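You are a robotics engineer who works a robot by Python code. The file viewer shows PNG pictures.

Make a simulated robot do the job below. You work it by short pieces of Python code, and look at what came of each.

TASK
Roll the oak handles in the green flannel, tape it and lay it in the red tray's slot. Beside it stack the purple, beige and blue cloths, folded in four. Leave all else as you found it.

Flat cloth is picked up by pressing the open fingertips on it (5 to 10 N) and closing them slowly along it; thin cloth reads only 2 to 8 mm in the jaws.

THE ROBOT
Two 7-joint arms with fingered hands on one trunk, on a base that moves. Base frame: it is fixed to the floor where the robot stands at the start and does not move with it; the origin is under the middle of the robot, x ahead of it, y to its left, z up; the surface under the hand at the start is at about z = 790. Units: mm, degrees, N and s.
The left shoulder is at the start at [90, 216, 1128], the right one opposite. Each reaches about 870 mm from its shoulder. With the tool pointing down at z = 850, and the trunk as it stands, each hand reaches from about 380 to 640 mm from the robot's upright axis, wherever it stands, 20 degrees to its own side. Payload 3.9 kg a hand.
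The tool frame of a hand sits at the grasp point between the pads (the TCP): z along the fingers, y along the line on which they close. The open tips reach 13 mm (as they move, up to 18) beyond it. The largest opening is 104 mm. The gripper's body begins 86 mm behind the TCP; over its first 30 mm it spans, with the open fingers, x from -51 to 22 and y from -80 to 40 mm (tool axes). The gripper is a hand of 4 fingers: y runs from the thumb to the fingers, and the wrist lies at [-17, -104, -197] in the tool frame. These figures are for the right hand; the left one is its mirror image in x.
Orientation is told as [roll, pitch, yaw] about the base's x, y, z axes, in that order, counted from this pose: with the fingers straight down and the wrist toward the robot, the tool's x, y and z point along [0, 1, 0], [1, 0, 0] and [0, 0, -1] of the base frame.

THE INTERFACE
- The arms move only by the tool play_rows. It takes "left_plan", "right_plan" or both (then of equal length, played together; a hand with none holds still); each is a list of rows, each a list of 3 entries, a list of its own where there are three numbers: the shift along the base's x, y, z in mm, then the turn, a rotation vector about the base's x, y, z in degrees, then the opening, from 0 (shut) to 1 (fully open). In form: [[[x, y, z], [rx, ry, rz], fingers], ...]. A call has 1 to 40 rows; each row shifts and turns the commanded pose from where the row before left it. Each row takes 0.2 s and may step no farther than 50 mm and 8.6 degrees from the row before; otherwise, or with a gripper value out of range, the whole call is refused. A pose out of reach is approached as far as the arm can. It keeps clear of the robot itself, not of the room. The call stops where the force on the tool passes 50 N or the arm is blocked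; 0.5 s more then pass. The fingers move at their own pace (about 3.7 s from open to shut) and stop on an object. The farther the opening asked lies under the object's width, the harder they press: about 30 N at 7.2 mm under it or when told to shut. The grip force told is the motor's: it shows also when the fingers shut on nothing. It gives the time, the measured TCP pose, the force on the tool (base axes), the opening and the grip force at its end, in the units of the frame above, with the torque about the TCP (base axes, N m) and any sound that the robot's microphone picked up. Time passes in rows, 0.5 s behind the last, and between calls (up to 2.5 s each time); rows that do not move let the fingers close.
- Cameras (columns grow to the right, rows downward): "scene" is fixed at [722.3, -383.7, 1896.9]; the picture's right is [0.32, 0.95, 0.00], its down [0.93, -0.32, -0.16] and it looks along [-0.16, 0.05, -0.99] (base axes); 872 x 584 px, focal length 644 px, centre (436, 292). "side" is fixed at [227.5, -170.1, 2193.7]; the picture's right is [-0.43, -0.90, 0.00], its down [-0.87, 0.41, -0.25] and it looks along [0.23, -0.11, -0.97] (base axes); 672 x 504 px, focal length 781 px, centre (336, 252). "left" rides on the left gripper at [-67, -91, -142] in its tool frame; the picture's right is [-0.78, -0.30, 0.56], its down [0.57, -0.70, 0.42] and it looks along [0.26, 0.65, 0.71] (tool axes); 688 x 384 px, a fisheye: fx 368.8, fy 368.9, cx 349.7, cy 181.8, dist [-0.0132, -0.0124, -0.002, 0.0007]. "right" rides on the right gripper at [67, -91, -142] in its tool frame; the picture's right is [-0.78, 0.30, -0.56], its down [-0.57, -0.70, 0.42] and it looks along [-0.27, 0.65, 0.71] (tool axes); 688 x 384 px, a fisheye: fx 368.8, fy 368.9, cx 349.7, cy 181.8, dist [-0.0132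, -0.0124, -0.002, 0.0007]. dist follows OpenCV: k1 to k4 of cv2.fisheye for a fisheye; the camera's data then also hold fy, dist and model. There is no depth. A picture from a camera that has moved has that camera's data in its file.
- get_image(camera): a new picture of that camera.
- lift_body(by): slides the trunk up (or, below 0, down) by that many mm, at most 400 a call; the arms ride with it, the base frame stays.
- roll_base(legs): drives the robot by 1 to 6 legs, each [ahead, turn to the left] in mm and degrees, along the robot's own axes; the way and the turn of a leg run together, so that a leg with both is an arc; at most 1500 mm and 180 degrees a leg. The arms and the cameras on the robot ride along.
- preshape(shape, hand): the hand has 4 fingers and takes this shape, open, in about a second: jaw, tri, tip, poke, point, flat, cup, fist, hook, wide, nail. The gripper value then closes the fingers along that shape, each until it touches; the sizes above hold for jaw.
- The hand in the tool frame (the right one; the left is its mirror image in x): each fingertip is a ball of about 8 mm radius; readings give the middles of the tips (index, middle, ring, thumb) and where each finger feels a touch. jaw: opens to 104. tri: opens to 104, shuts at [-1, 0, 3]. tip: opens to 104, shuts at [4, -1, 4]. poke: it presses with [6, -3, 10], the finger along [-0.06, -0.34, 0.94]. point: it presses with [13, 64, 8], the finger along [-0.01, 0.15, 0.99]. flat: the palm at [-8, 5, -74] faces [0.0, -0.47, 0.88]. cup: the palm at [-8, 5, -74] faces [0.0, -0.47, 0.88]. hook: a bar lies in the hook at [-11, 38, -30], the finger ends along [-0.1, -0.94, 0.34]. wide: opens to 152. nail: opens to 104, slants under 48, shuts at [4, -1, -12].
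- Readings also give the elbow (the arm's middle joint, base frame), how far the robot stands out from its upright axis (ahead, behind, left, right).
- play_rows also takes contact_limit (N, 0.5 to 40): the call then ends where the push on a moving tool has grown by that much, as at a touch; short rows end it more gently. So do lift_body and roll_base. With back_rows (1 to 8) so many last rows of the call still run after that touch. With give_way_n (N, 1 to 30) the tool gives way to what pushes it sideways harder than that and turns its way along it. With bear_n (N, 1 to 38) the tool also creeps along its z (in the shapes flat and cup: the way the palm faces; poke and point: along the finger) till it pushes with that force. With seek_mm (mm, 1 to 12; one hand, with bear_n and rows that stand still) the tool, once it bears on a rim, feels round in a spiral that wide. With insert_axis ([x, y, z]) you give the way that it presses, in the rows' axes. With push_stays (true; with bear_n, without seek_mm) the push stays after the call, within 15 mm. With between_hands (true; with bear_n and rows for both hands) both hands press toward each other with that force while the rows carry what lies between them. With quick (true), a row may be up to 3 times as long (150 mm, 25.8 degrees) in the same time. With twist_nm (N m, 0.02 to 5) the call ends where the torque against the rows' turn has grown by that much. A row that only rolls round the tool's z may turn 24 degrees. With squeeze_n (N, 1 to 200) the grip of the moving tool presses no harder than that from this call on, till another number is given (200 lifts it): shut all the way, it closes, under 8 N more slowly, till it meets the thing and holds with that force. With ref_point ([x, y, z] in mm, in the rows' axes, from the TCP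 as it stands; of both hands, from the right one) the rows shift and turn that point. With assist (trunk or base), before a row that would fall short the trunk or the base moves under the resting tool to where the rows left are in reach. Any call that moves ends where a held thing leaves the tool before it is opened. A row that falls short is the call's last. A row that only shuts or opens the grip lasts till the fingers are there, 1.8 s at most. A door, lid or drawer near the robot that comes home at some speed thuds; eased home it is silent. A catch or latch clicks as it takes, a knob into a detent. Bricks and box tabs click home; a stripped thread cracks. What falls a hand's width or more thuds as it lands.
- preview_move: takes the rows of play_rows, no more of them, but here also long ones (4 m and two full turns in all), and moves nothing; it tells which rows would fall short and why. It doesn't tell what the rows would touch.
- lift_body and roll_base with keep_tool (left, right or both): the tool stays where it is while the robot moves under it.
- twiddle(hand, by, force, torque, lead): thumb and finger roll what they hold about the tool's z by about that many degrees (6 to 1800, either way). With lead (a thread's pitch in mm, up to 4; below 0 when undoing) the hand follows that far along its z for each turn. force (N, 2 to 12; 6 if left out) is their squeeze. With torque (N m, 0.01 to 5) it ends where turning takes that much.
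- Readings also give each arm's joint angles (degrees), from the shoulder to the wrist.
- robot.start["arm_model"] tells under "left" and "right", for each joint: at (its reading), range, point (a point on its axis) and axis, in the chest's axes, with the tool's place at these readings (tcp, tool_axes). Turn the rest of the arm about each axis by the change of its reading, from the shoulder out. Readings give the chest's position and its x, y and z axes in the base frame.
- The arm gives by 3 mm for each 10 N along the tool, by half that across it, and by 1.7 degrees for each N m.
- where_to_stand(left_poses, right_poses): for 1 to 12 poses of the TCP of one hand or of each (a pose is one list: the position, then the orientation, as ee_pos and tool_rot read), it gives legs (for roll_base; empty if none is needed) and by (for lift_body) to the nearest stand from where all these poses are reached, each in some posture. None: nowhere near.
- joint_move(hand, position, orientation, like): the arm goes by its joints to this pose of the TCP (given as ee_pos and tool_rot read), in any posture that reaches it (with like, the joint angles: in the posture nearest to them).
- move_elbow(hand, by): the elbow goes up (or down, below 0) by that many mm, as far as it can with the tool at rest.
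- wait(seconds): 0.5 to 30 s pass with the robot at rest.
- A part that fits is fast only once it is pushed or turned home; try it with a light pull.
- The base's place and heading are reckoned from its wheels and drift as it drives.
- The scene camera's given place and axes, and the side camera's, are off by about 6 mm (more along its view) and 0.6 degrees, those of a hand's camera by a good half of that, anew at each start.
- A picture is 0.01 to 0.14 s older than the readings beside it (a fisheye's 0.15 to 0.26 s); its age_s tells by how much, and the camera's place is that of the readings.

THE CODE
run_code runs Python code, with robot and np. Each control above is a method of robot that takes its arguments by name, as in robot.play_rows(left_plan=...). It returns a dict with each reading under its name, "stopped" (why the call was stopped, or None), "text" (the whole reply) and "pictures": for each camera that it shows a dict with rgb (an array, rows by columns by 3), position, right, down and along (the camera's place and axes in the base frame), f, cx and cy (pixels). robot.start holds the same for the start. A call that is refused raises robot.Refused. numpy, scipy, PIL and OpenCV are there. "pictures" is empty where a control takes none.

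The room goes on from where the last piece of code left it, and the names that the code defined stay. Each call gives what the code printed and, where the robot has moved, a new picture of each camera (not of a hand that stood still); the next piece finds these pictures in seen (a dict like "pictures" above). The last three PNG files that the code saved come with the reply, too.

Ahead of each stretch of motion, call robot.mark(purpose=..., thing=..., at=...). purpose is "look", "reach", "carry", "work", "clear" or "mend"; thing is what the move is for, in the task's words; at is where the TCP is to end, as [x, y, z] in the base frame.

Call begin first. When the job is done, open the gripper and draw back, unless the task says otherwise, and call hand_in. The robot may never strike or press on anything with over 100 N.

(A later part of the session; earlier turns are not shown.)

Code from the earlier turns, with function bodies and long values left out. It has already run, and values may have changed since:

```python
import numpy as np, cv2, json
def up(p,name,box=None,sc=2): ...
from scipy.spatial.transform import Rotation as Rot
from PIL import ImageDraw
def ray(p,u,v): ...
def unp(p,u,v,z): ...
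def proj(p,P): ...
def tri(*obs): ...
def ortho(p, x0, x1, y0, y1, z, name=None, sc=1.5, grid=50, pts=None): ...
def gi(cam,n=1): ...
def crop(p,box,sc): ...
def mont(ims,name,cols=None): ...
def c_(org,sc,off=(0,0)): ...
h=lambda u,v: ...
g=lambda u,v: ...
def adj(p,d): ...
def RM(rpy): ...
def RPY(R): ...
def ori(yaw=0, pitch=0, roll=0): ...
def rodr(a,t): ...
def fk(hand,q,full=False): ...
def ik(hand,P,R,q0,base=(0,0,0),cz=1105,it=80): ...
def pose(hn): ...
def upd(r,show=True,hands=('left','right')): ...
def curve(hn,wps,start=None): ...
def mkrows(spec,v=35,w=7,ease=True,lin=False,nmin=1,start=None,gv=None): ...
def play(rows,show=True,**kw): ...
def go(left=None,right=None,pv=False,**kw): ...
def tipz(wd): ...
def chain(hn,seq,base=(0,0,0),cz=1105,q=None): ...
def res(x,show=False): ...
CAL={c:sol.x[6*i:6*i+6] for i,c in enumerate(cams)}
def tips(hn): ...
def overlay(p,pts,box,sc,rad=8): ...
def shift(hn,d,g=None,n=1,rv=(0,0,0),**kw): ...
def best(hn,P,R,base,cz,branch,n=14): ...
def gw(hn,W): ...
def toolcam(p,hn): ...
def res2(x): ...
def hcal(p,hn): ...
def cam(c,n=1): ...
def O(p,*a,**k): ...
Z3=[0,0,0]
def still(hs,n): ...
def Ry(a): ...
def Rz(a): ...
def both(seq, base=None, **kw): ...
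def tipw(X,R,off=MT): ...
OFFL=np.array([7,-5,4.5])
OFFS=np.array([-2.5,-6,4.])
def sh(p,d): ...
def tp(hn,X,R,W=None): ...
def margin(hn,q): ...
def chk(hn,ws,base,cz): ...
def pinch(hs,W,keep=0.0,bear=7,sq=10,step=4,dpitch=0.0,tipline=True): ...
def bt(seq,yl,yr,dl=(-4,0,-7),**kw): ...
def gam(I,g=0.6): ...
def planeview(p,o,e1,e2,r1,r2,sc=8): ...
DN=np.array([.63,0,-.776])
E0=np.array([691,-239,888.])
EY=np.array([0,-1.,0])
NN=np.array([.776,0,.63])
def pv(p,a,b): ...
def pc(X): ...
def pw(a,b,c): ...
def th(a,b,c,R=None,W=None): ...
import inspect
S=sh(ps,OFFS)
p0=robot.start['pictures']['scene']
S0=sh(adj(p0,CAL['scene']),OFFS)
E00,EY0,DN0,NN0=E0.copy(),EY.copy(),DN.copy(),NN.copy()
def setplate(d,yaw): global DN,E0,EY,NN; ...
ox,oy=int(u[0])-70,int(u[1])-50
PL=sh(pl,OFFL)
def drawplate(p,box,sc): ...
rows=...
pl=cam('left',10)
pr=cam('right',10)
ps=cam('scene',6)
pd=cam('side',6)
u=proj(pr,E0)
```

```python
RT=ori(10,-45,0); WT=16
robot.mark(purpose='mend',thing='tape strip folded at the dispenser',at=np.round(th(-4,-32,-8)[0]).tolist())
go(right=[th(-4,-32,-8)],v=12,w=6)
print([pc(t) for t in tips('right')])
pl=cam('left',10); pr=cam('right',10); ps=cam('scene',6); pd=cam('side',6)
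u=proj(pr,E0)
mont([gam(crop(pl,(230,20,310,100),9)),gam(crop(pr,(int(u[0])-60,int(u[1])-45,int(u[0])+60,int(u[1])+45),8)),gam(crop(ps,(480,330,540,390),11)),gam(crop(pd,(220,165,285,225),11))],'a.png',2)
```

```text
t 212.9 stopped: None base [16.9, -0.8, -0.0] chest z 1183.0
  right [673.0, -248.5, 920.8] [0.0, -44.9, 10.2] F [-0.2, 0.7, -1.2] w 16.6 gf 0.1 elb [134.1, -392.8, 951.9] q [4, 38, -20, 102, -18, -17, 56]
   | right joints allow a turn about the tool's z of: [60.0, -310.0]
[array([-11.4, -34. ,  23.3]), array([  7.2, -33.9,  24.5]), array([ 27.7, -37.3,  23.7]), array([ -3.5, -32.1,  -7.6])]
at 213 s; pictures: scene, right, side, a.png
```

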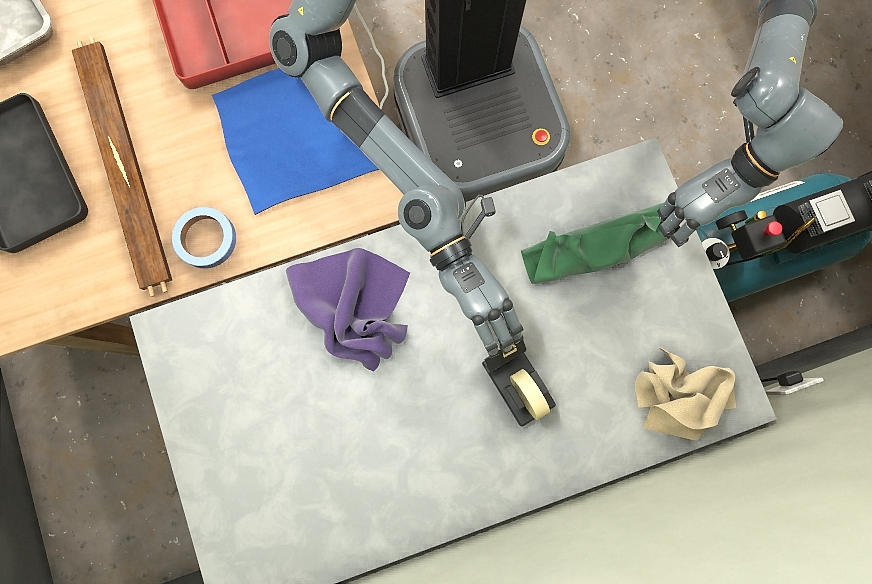

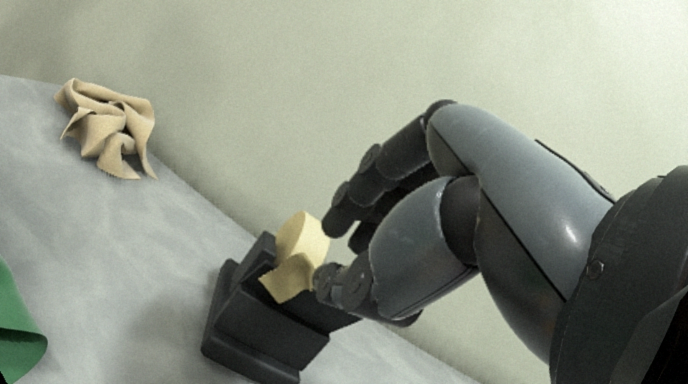

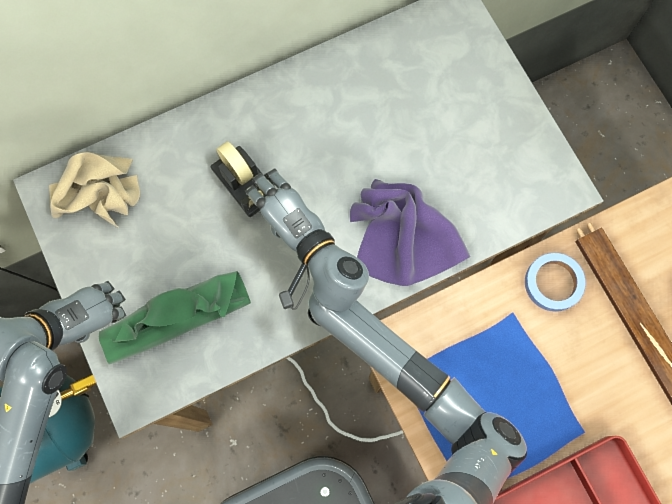

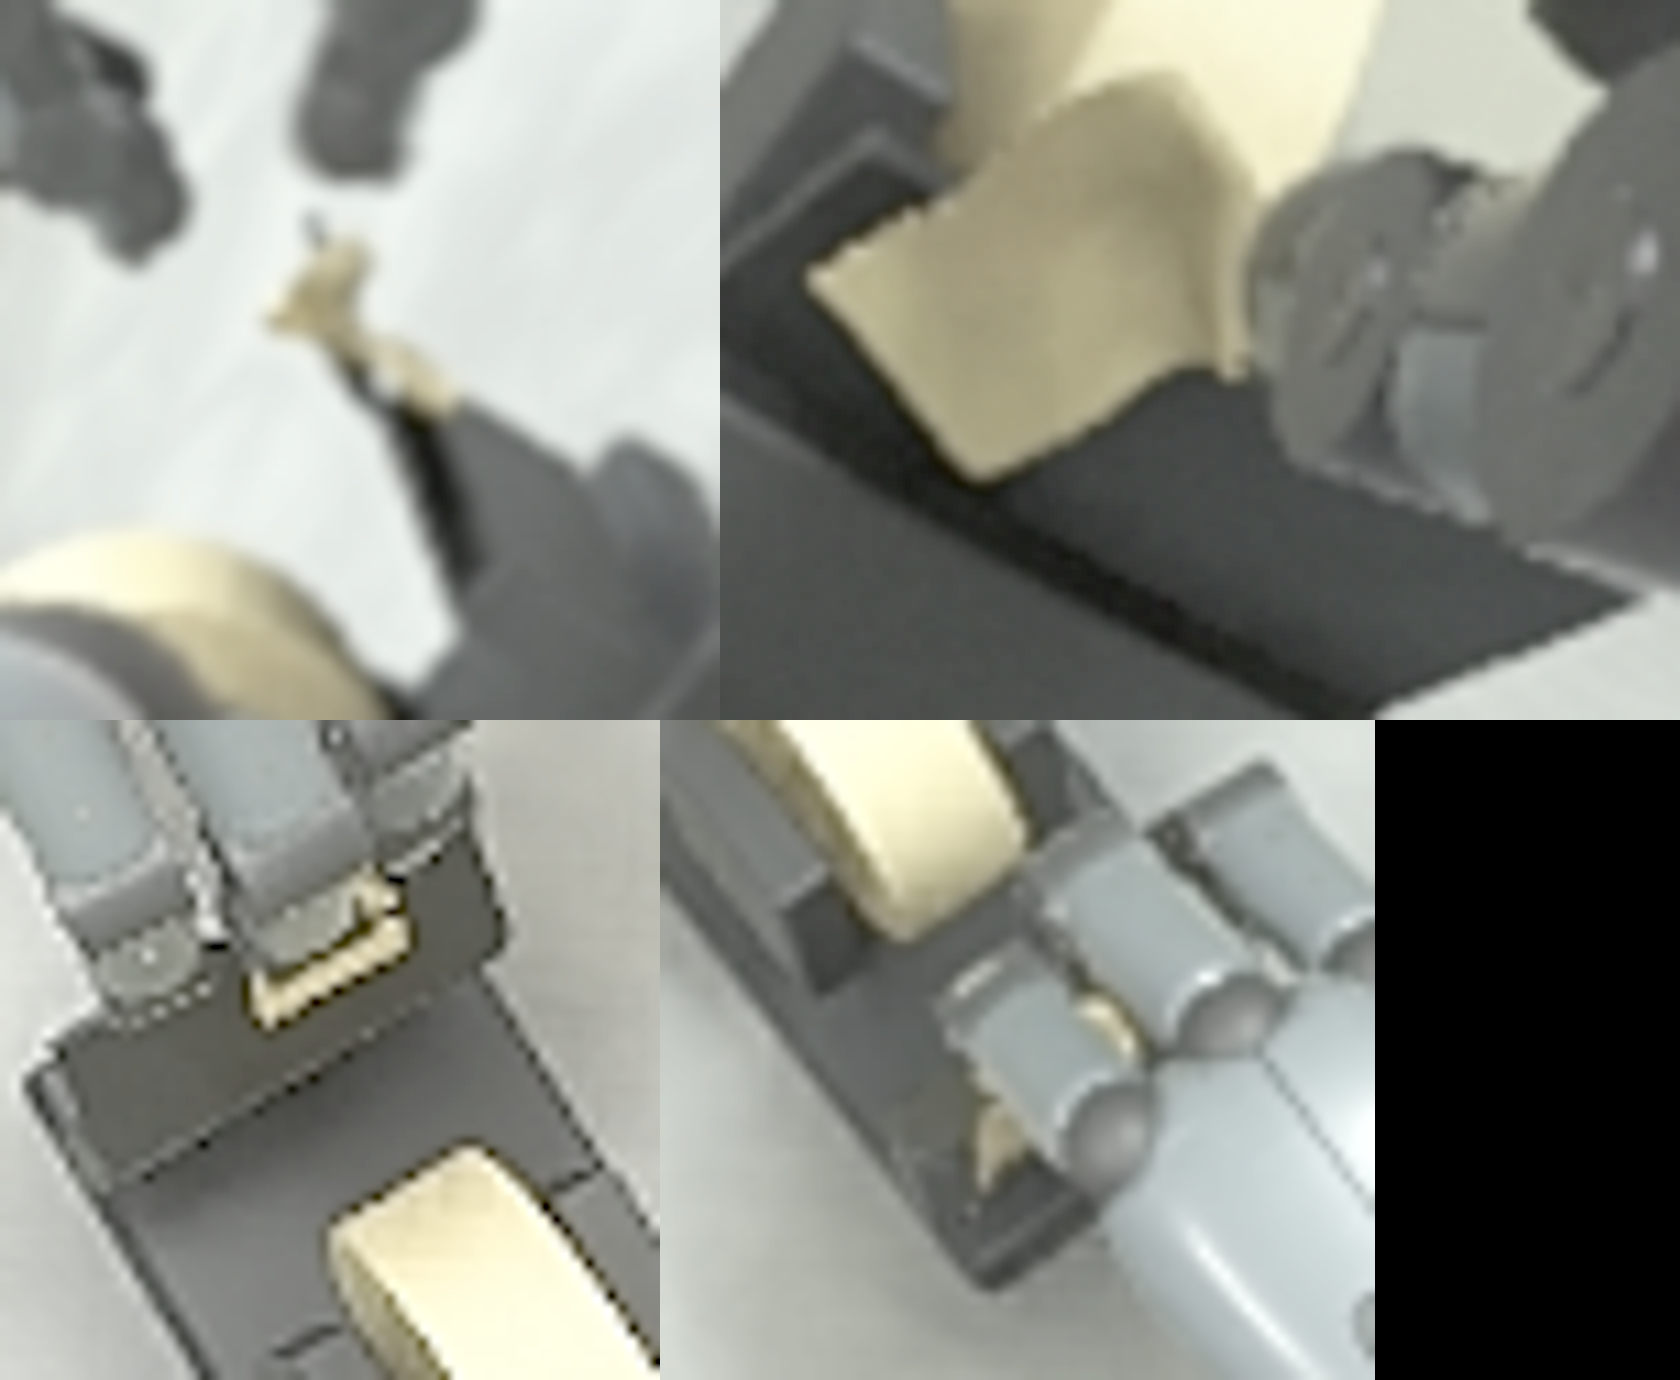

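```python
ox,oy=int(u[0])-60,int(u[1])-45
PL=sh(pl,OFFL)
for nm,a,b in [('left corner',(88,275),(455,405)),('right corner',(260,483),(440,412)),('tab left',(440,70),(268,320))]:
    X,e=tri((pr,ox+a[0]/8,oy+a[1]/8),(PL,230+b[0]/9,20+b[1]/9)); print(nm,X,e,pc(X))
SD=sh(pd,OFFS)
X,e=tri((pr,ox+88/8,oy+275/8),(SD,220+(980-660)/11,165+(1192-720)/11)); print('left corner w side',X,e,pc(X))
# plate corners
for a in [(160,125),(925,595)]:
    o,d=ray(pr,ox+a[0]/8,oy+a[1]/8); t=((pw(0,0,1)-o)@NN)/(d@NN); print('plate corner',pc(o+t*d))
S=sh(ps,OFFS)
for a in [(45,1050),(110,1185),(505,945),(470,790),(265,1028),(410,940)]:
    o,d=ray(S,480+a[0]/11,330+(a[1]-720)/11); t=((pw(0,0,2)-o)@NN)/(d@NN); print('scene',a,pc(o+t*d))
mont([drawplate(PL,(230,20,310,100),9),drawplate(pr,(ox,oy,ox+120,oy+90),8)],'a.png')
```

```text
left corner [ 686.5 -222.3  875.5] [2.2, 2.2] [-26.9  10.4  -7. ]
right corner [ 699.1 -242.7  865.4] [0.8, 0.8] [-4.6 23.9 -6.4]
tab left [ 695.9 -234.1  900.2] [2.1, 2.1] [-13.6  -4.2  14.2]
left corner w side [ 677.  -222.2  881.9] [0.1, 0.1] [-28.7  -0.4 -10.2]
plate corner [-29.1  -3.3   1. ]
plate corner [39.2 -0.7  1. ]
scene (45, 1050) [38.4 -1.9  2. ]
scene (110, 1185) [37.1 32.2  2. ]
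scene (505, 945) [-30.5  28.    2. ]
scene (470, 790) [-32.8  -6.8   2. ]
scene (265, 1028) [ 7.3 17.9  2. ]
scene (410, 940) [-17.3  16.3   2. ]
at 213 s; pictures: a.png
```

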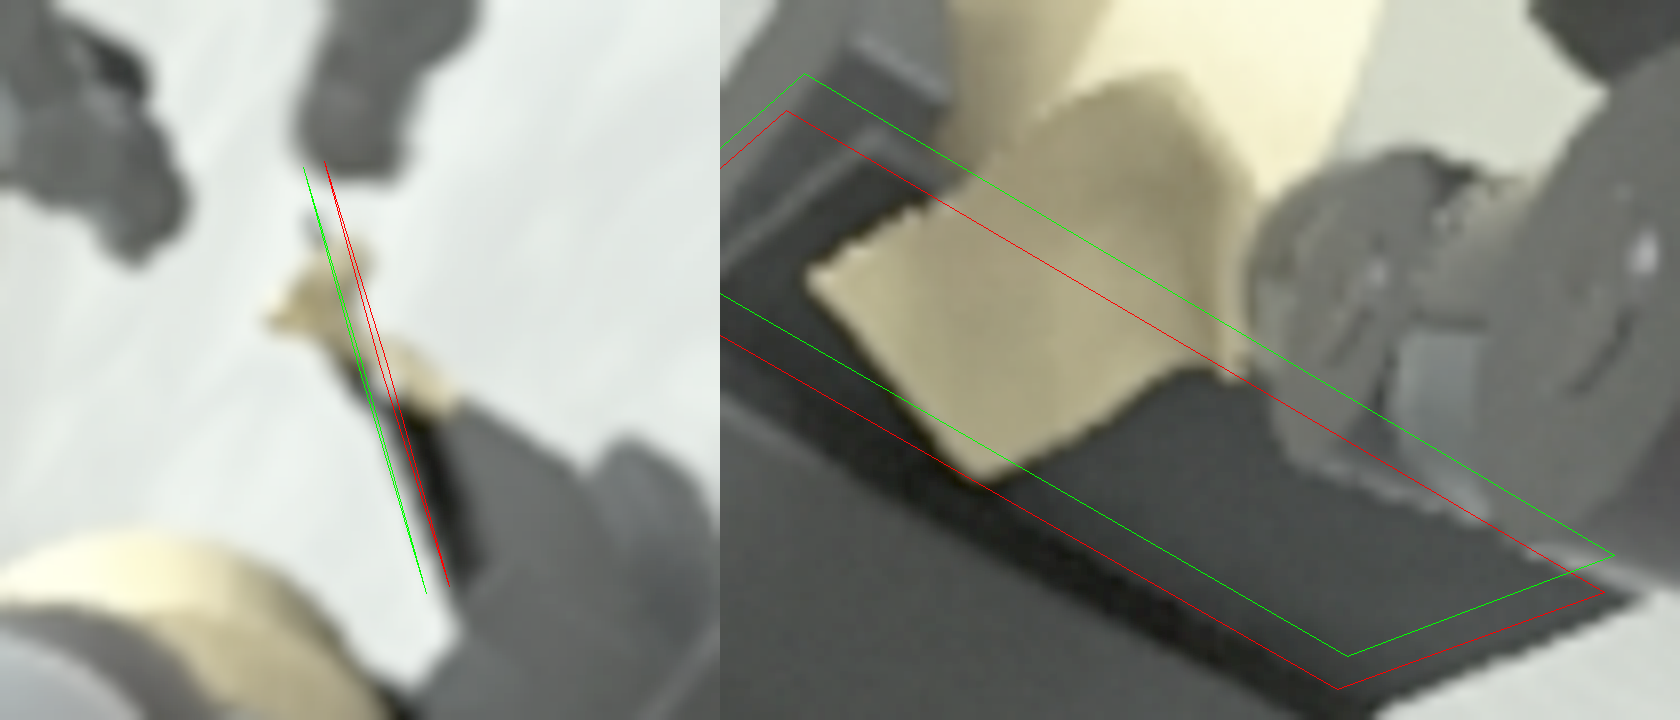

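```python
setplate([-0.5,-10,0],11); RT=ori(11,-45,0)
r=go(right=[th(-5,-18,-4),th(-5,-12,6),th(-5,-4,12.5),th(-6,5,13)],v=4,contact_limit=3.5)
print([pc(t) for t in tips('right')])
def look4(name='a.png'):
    global pl,pr,ps,pd,ox,oy,PL,S,SD
    pl=cam('left',10); pr=cam('right',10); ps=cam('scene',6); pd=cam('side',6)
    PL=sh(pl,OFFL);S=sh(ps,OFFS);SD=sh(pd,OFFS)
    u=proj(pr,E0);ox,oy=int(u[0])-60,int(u[1])-45
    mont([gam(crop(pl,(230,20,310,100),9)),gam(crop(pr,(ox,oy,ox+120,oy+90),8)),gam(crop(ps,(480,330,540,390),11)),gam(crop(pd,(220,165,285,225),11))],name,2)
look4()
```

```text
t 215.4 stopped: stopped in row 9 (right hand): the force on the tool changed by as much as was asked; the commanded pose now lies on the row's line, as far along as the tool got base [17.0, -0.8, -0.0] chest z 1183.0
  right [696.6, -242.6, 915.8] [0.0, -44.8, 10.6] F [-0.2, 0.4, -1.0] w 16.6 gf 0.1 elb [157.1, -383.9, 951.1] q [8, 36, -21, 97, -18, -16, 55]
   | right joints allow a turn about the tool's z of: [60.0, -310.0]
   | stopped in row 9 (right hand): the force on the tool changed by as much as was asked; the commanded pose now lies on the row's line, as far along as the tool got
[array([-12.9, -15. ,  38.7]), array([  6. , -15.5,  40. ]), array([ 26.2, -18.6,  38.8]), array([ -5. , -12.6,   6.7])]
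at 215 s; pictures: scene, right, side, a.png
```

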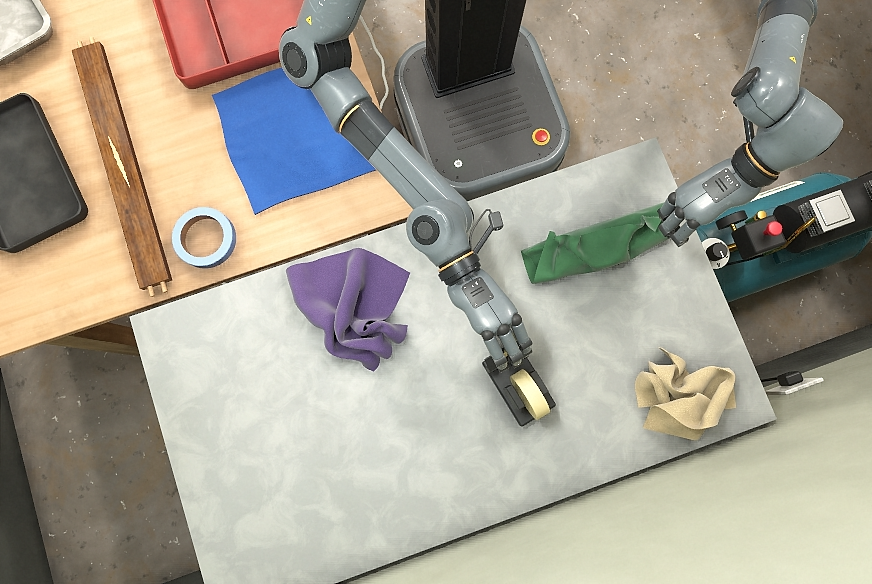

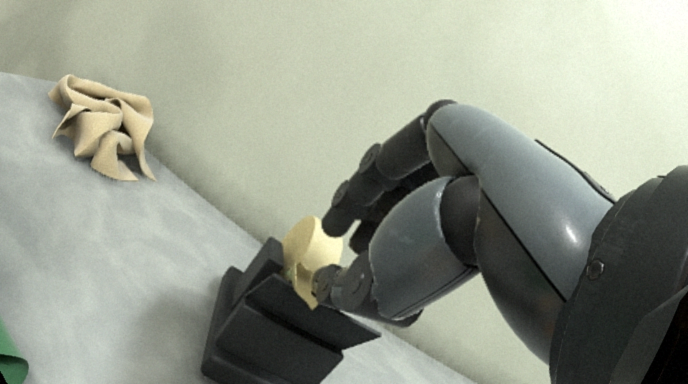

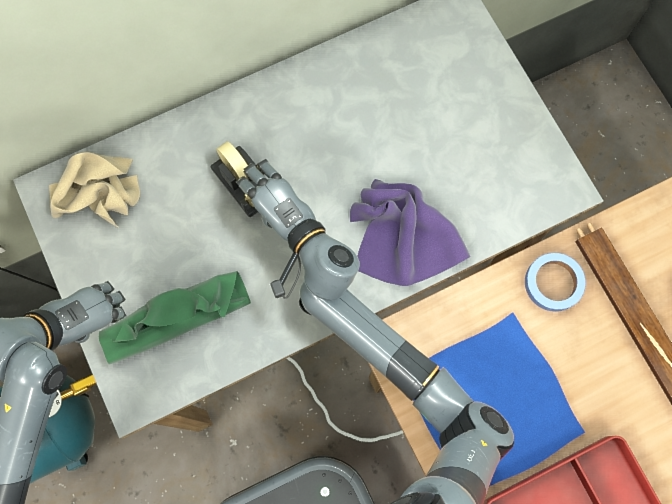

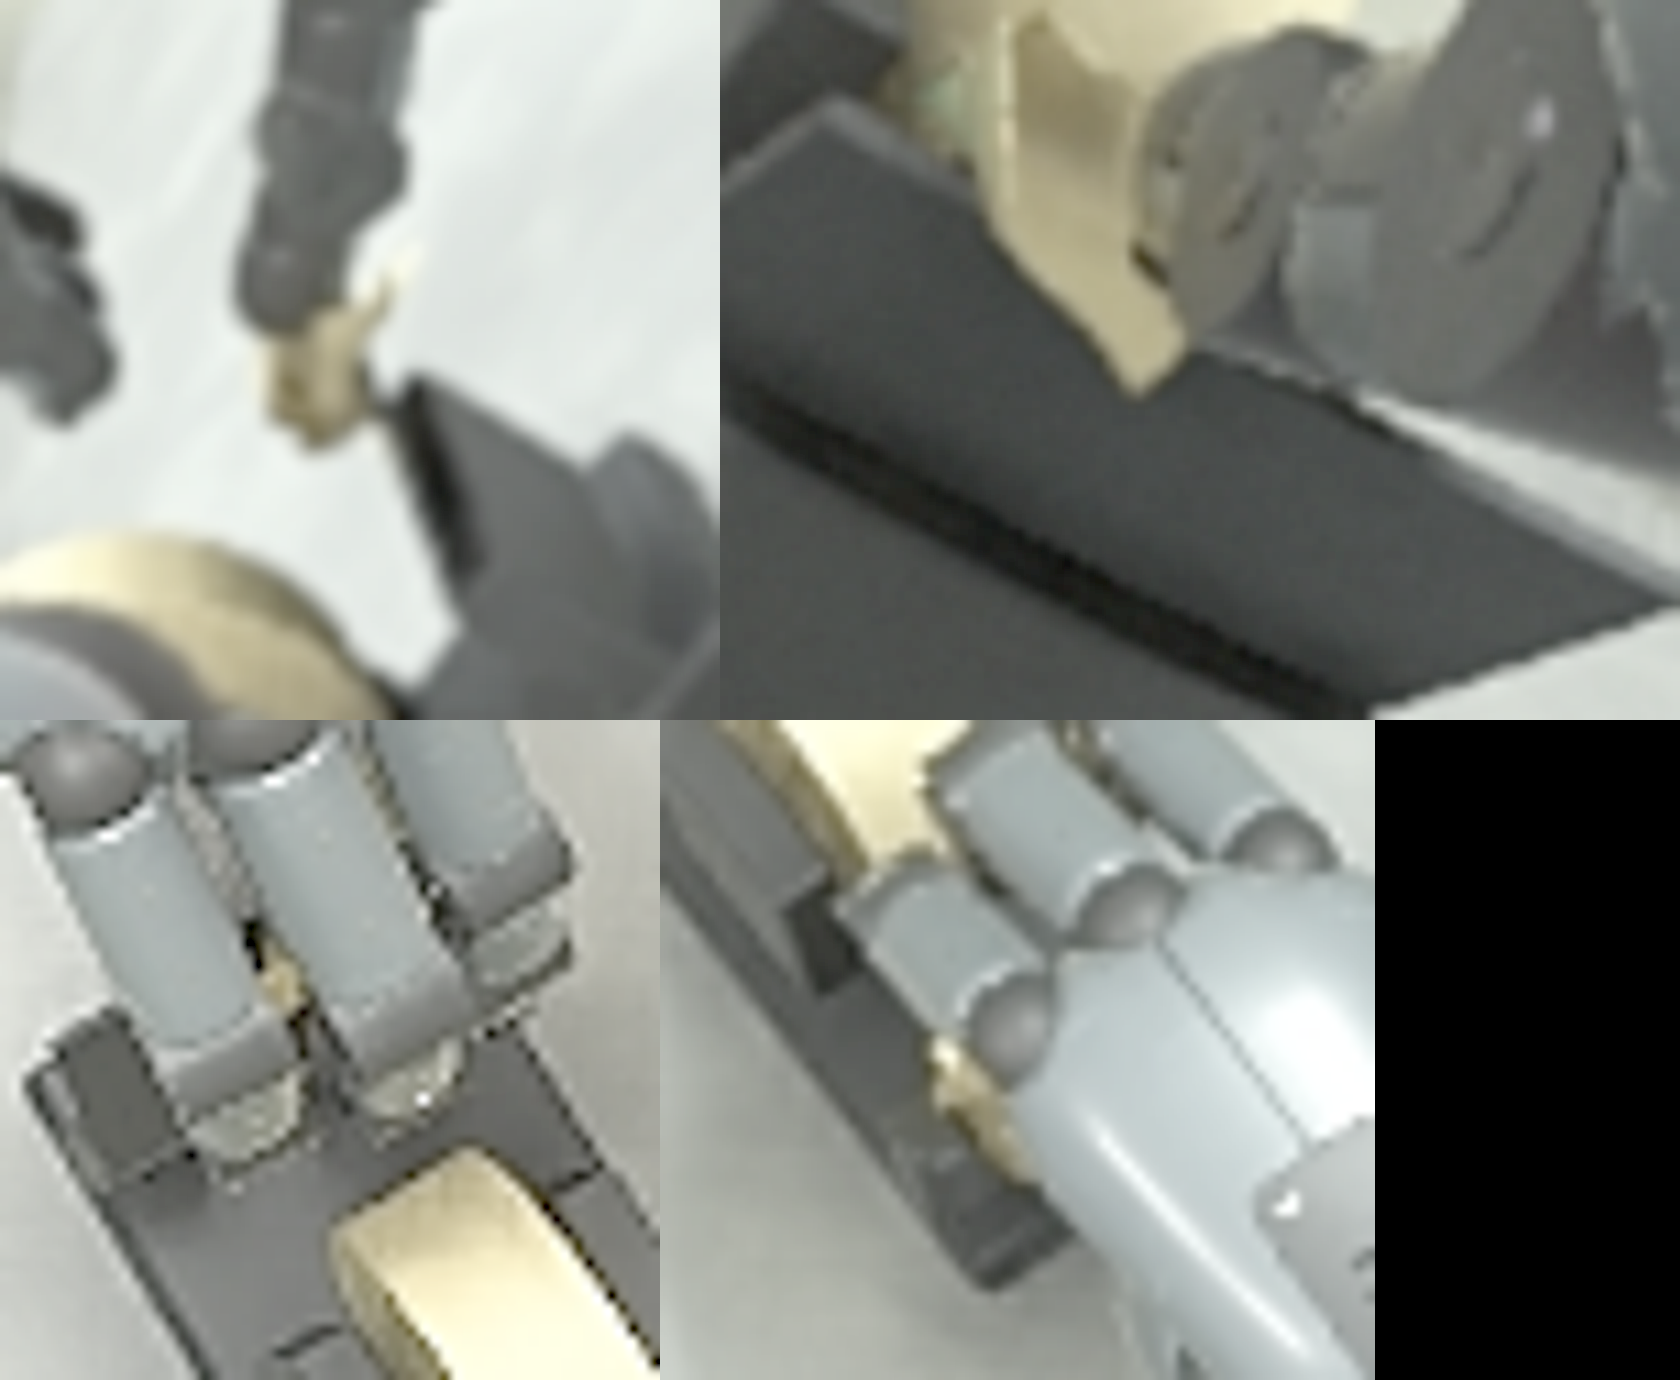

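```python
r=go(right=[th(-5,-9,12),th(-5,-5,14)],v=3,contact_limit=4)
r=go(right=[th(-3,-16,20),th(0,-36,20)],v=8)
print([pc(t) for t in tips('right')])
look4()
```

```text
t 216.8 stopped: None base [16.9, -0.8, -0.0] chest z 1183.0
  right [706.2, -240.8, 913.8] [-0.3, -45.2, 11.3] F [-0.2, 0.6, -0.9] w 16.8 gf 0.0 elb [164.9, -379.2, 949.9] q [10, 35, -21, 94, -18, -14, 55]
   | right joints allow a turn about the tool's z of: [50.0, -310.0]
t 218.3 stopped: None base [16.9, -0.8, -0.0] chest z 1183.0
  right [692.6, -249.0, 941.3] [0.3, -45.1, 10.9] F [0.1, 0.9, -1.2] w 16.6 gf 0.0 elb [157.1, -404.0, 965.9] q [9, 41, -21, 101, -14, -18, 56]
   | right joints allow a turn about the tool's z of: [70.0, -310.0]
[array([ -7.5, -38.2,  50.8]), array([ 11.4, -38.5,  52.1]), array([ 31.6, -41.4,  51. ]), array([ -0. , -35.8,  19.3])]
at 218 s; pictures: scene, right, side, a.png
```

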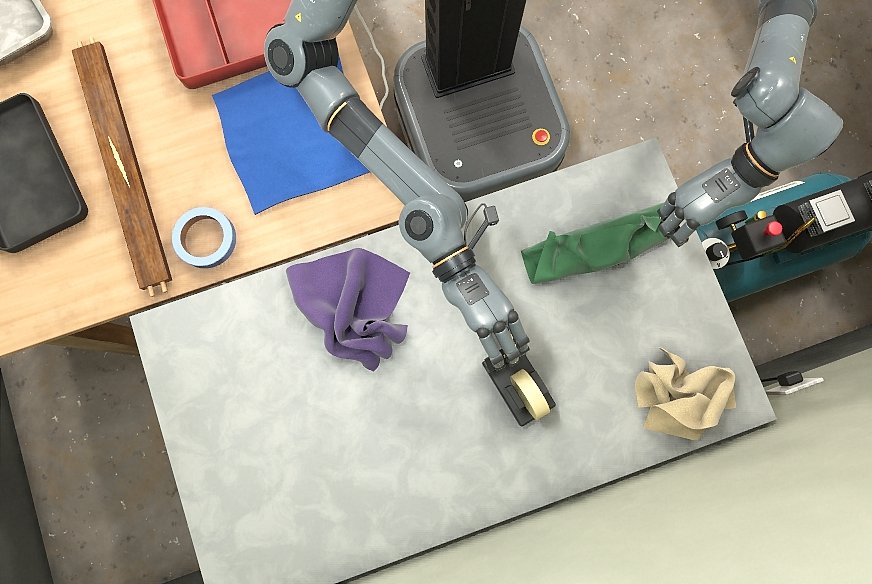

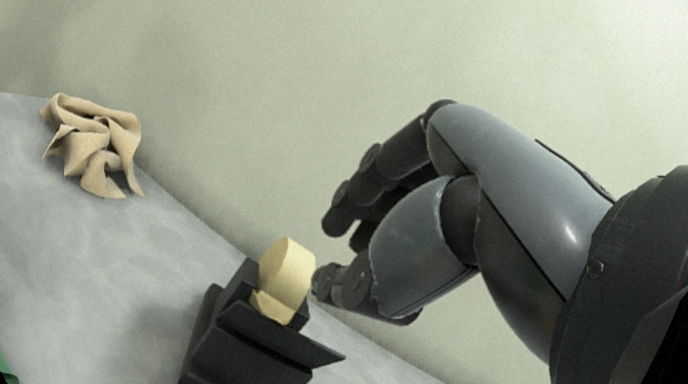

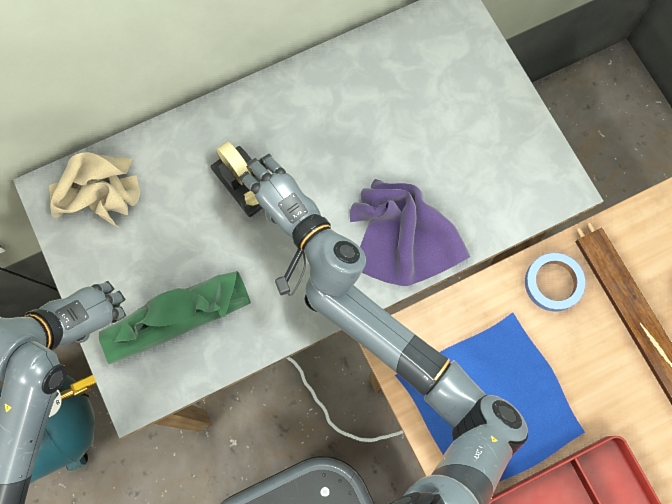

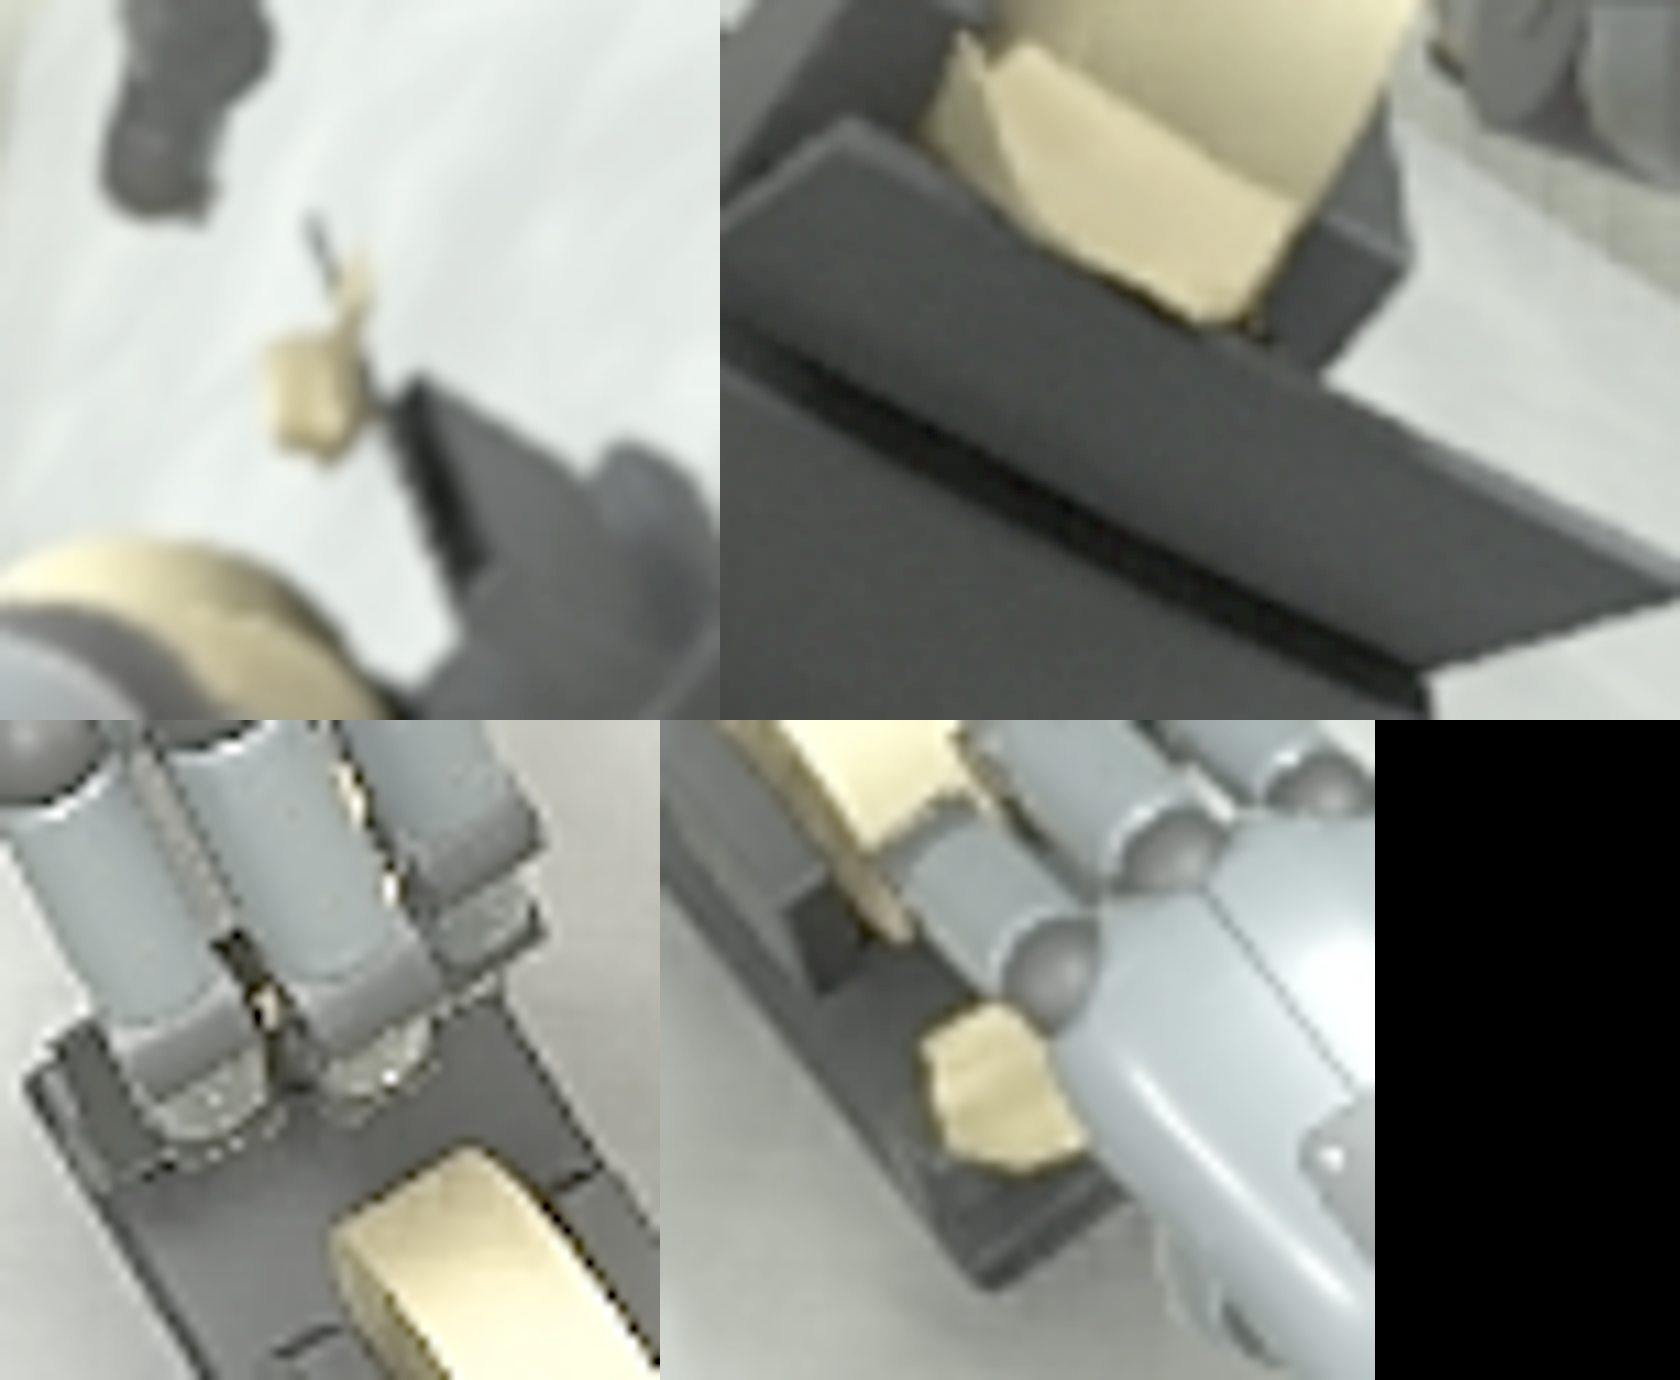

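```python
setplate([0.3,-13.5,0],11)
def epi(I,p,box,sc,rays,cols):
    d=ImageDraw.Draw(I)
    for (o,v),col in zip(rays,cols):
        t0=(E0-o)@v
        pts=[proj(p,o+v*t) for t in np.arange(t0-40,t0+41,5)]
        d.line([((q[0]-box[0])*sc,(q[1]-box[1])*sc) for q in pts],fill=col)
    return I
rp=[(245,35),(305,45),(585,205),(520,320),(200,135),(310,235)]
rays=[ray(pr,ox+a/8,oy+b/8) for a,b in rp]
cols=[(255,0,255),(0,255,255),(255,128,0),(0,0,255),(255,255,255),(0,0,0)]
bL=(245,35,290,85);bS=(235,185,275,220)
mont([epi(drawplate(PL,bL,16),PL,bL,16,rays,cols),epi(drawplate(SD,bS,22),SD,bS,22,rays,cols)],'a.png')
I=drawplate(pr,(ox,oy,ox+120,oy+90),8);d=ImageDraw.Draw(I)
for (a,b),c in zip(rp,cols): d.ellipse([a-5,b-5,a+5,b+5],outline=c)
I.save('b.png')
print(pc(pr['position']),pc(PL['position']),pc(SD['position']))
```

```text
[ -68.7 -175.3  -70. ] [-437.  -203.7   10.2] [ -161.  -1296.    481.1]
at 218 s; pictures: a.png, b.png
```

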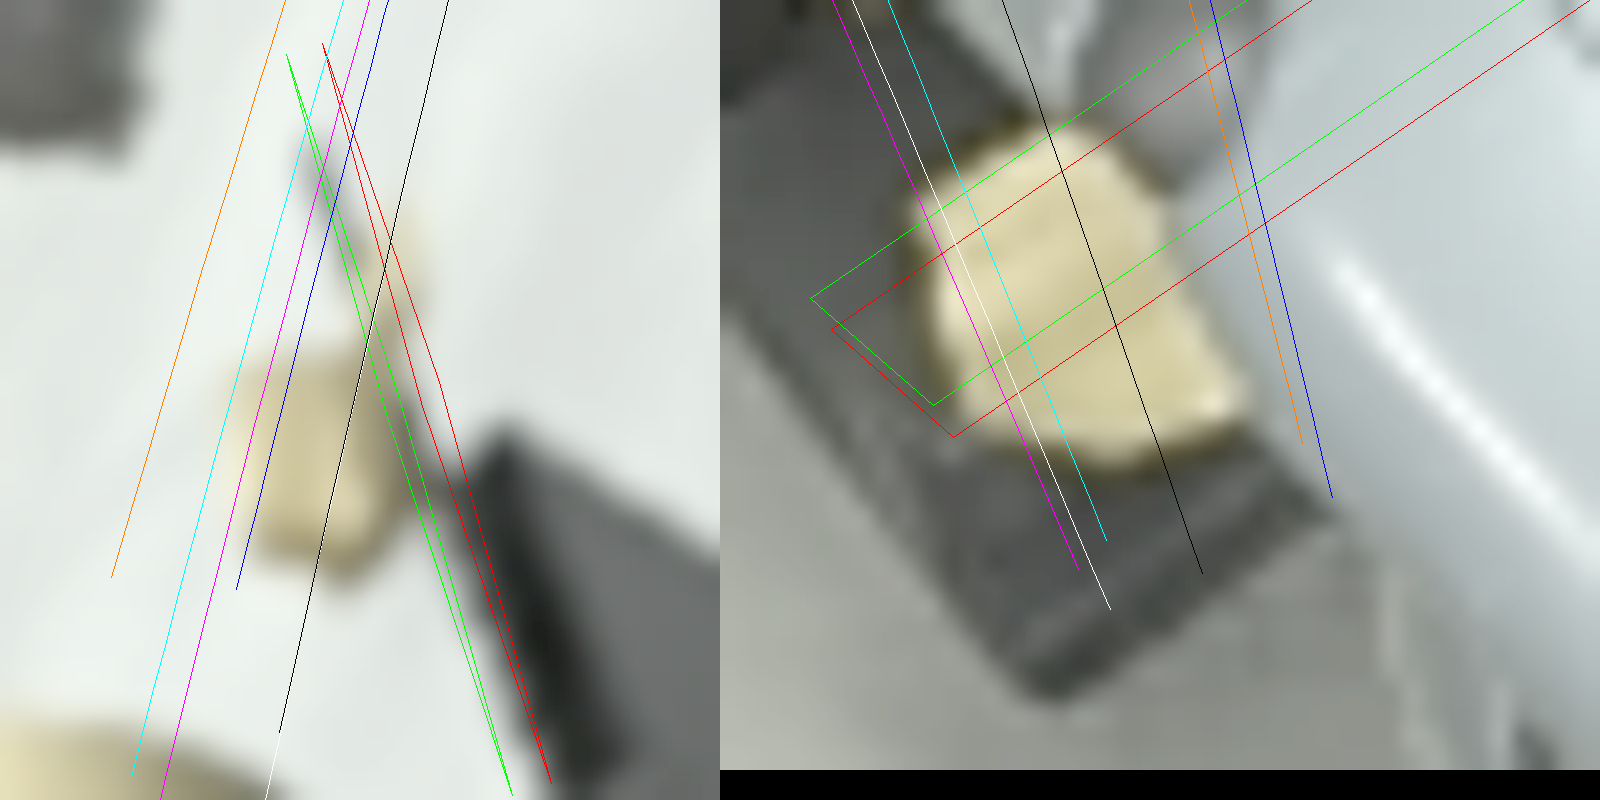

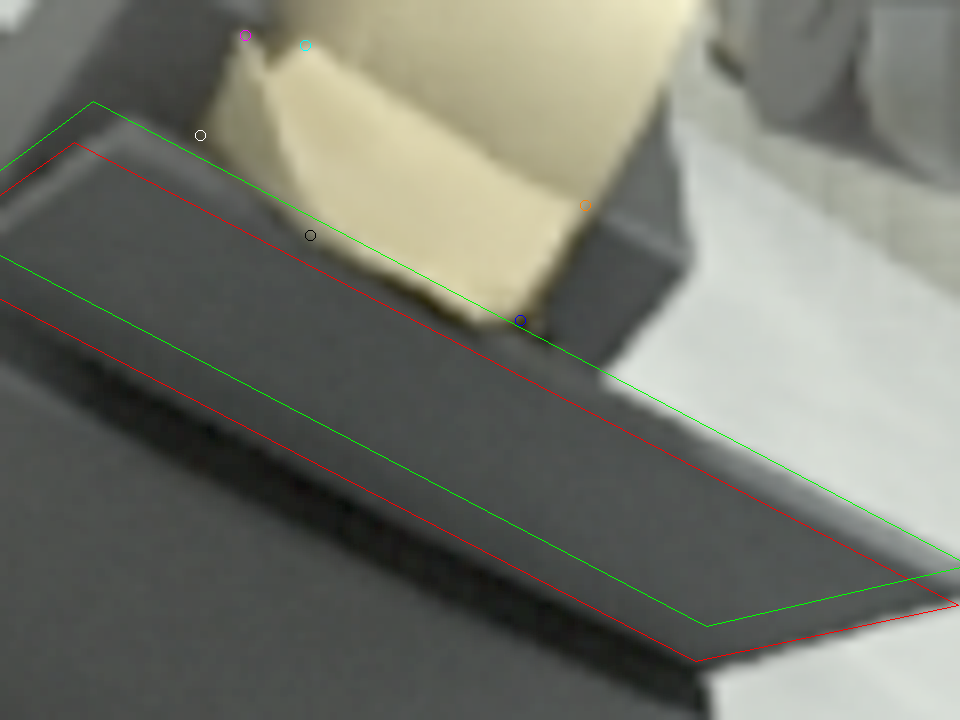

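```python
def RP(a,b): return (pr,ox+a/8,oy+b/8)
def LP(a,b): return (PL,bL[0]+a/16,bL[1]+b/16)
def SP(a,b): return (SD,bS[0]+(a-720)/22,bS[1]+b/22)
for nm,obs in [('end left',[RP(305,232),SP(1125,465)]),('end right',[RP(485,330),SP(1255,410)]),('end left L',[RP(305,232),LP(420,290)]),('end right L',[RP(485,330),LP(400,205)]),
               ('fold left',[RP(305,45),SP(950,200)]),('fold left L',[RP(305,45),LP(235,480)]),('spike',[RP(245,35),LP(245,550)]),('spike S',[RP(245,35),SP(915,205)]),('white',[RP(200,135),LP(340,590)]),('fold right L',[RP(585,205),LP(215,375)])]:
    X,e=tri(*obs); print(nm,X,e,pc(X))
```

```text
end left [ 670.7 -230.9  899.4] [1.3, 1.3] [-25.1 -19.   -5.3]
end right [ 669.6 -242.3  901.3] [1.5, 1.5] [-14.2 -22.5  -6.6]
end left L [ 684.8 -233.5  890.3] [1.5, 1.5] [-19.9  -3.5  -0.7]
end right L [ 685.8 -246.6  891.1] [1.5, 1.5] [-6.8 -5.1 -1.4]
fold left [ 697.9 -226.8  896.9] [0.7, 0.7] [-24.    0.3  14.4]
fold left L [ 704.  -227.7  893.1] [1.0, 1.0] [-21.9   6.9  16.6]
spike [ 706.9 -224.1  889.8] [0.8, 0.8] [-24.9  11.7  17.2]
spike S [ 699.8 -223.7  894. ] [0.2, 0.2] [-26.6   4.1  14.5]
white [ 706.8 -225.7  880.9] [1.1, 1.1] [-23.4  18.3  11.3]
fold right L [ 709.6 -250.8  891.8] [1.7, 1.7] [ 1.8  8.6 16.6]
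at 218 s; pictures: none, as the robot has not moved
```

```python
print(pc(tri(RP(245,35),SP(960,410))[0]))
robot.mark(purpose='mend',thing='free end of the tape strip',at=np.round(th(-16,-12,3,W=18)[0]).tolist())
r=go(right=[th(-10,-38,-4,W=26),th(-16,-28,-16,W=30),th(-16,-13,-16,W=30)],v=9)
look4('a.png')
print([pc(t) for t in tips('right')])
```

```text
[-33.  -16.1   5.2]
t 220.3 stopped: None base [16.9, -0.8, -0.0] chest z 1183.0
  right [681.9, -237.4, 906.8] [0.2, -45.0, 10.9] F [0.1, 0.5, -1.2] w 29.2 gf 0.1 elb [141.0, -378.0, 943.1] q [5, 35, -20, 99, -19, -15, 54]
   | right joints allow a turn about the tool's z of: [50.0, -310.0]
[array([-25.8, -17.1,  28.9]), array([ -5.8, -17. ,  30.2]), array([ 14.6, -21. ,  29.5]), array([-16.8, -13.6, -17.4])]
at 220 s; pictures: scene, right, side, a.png
```

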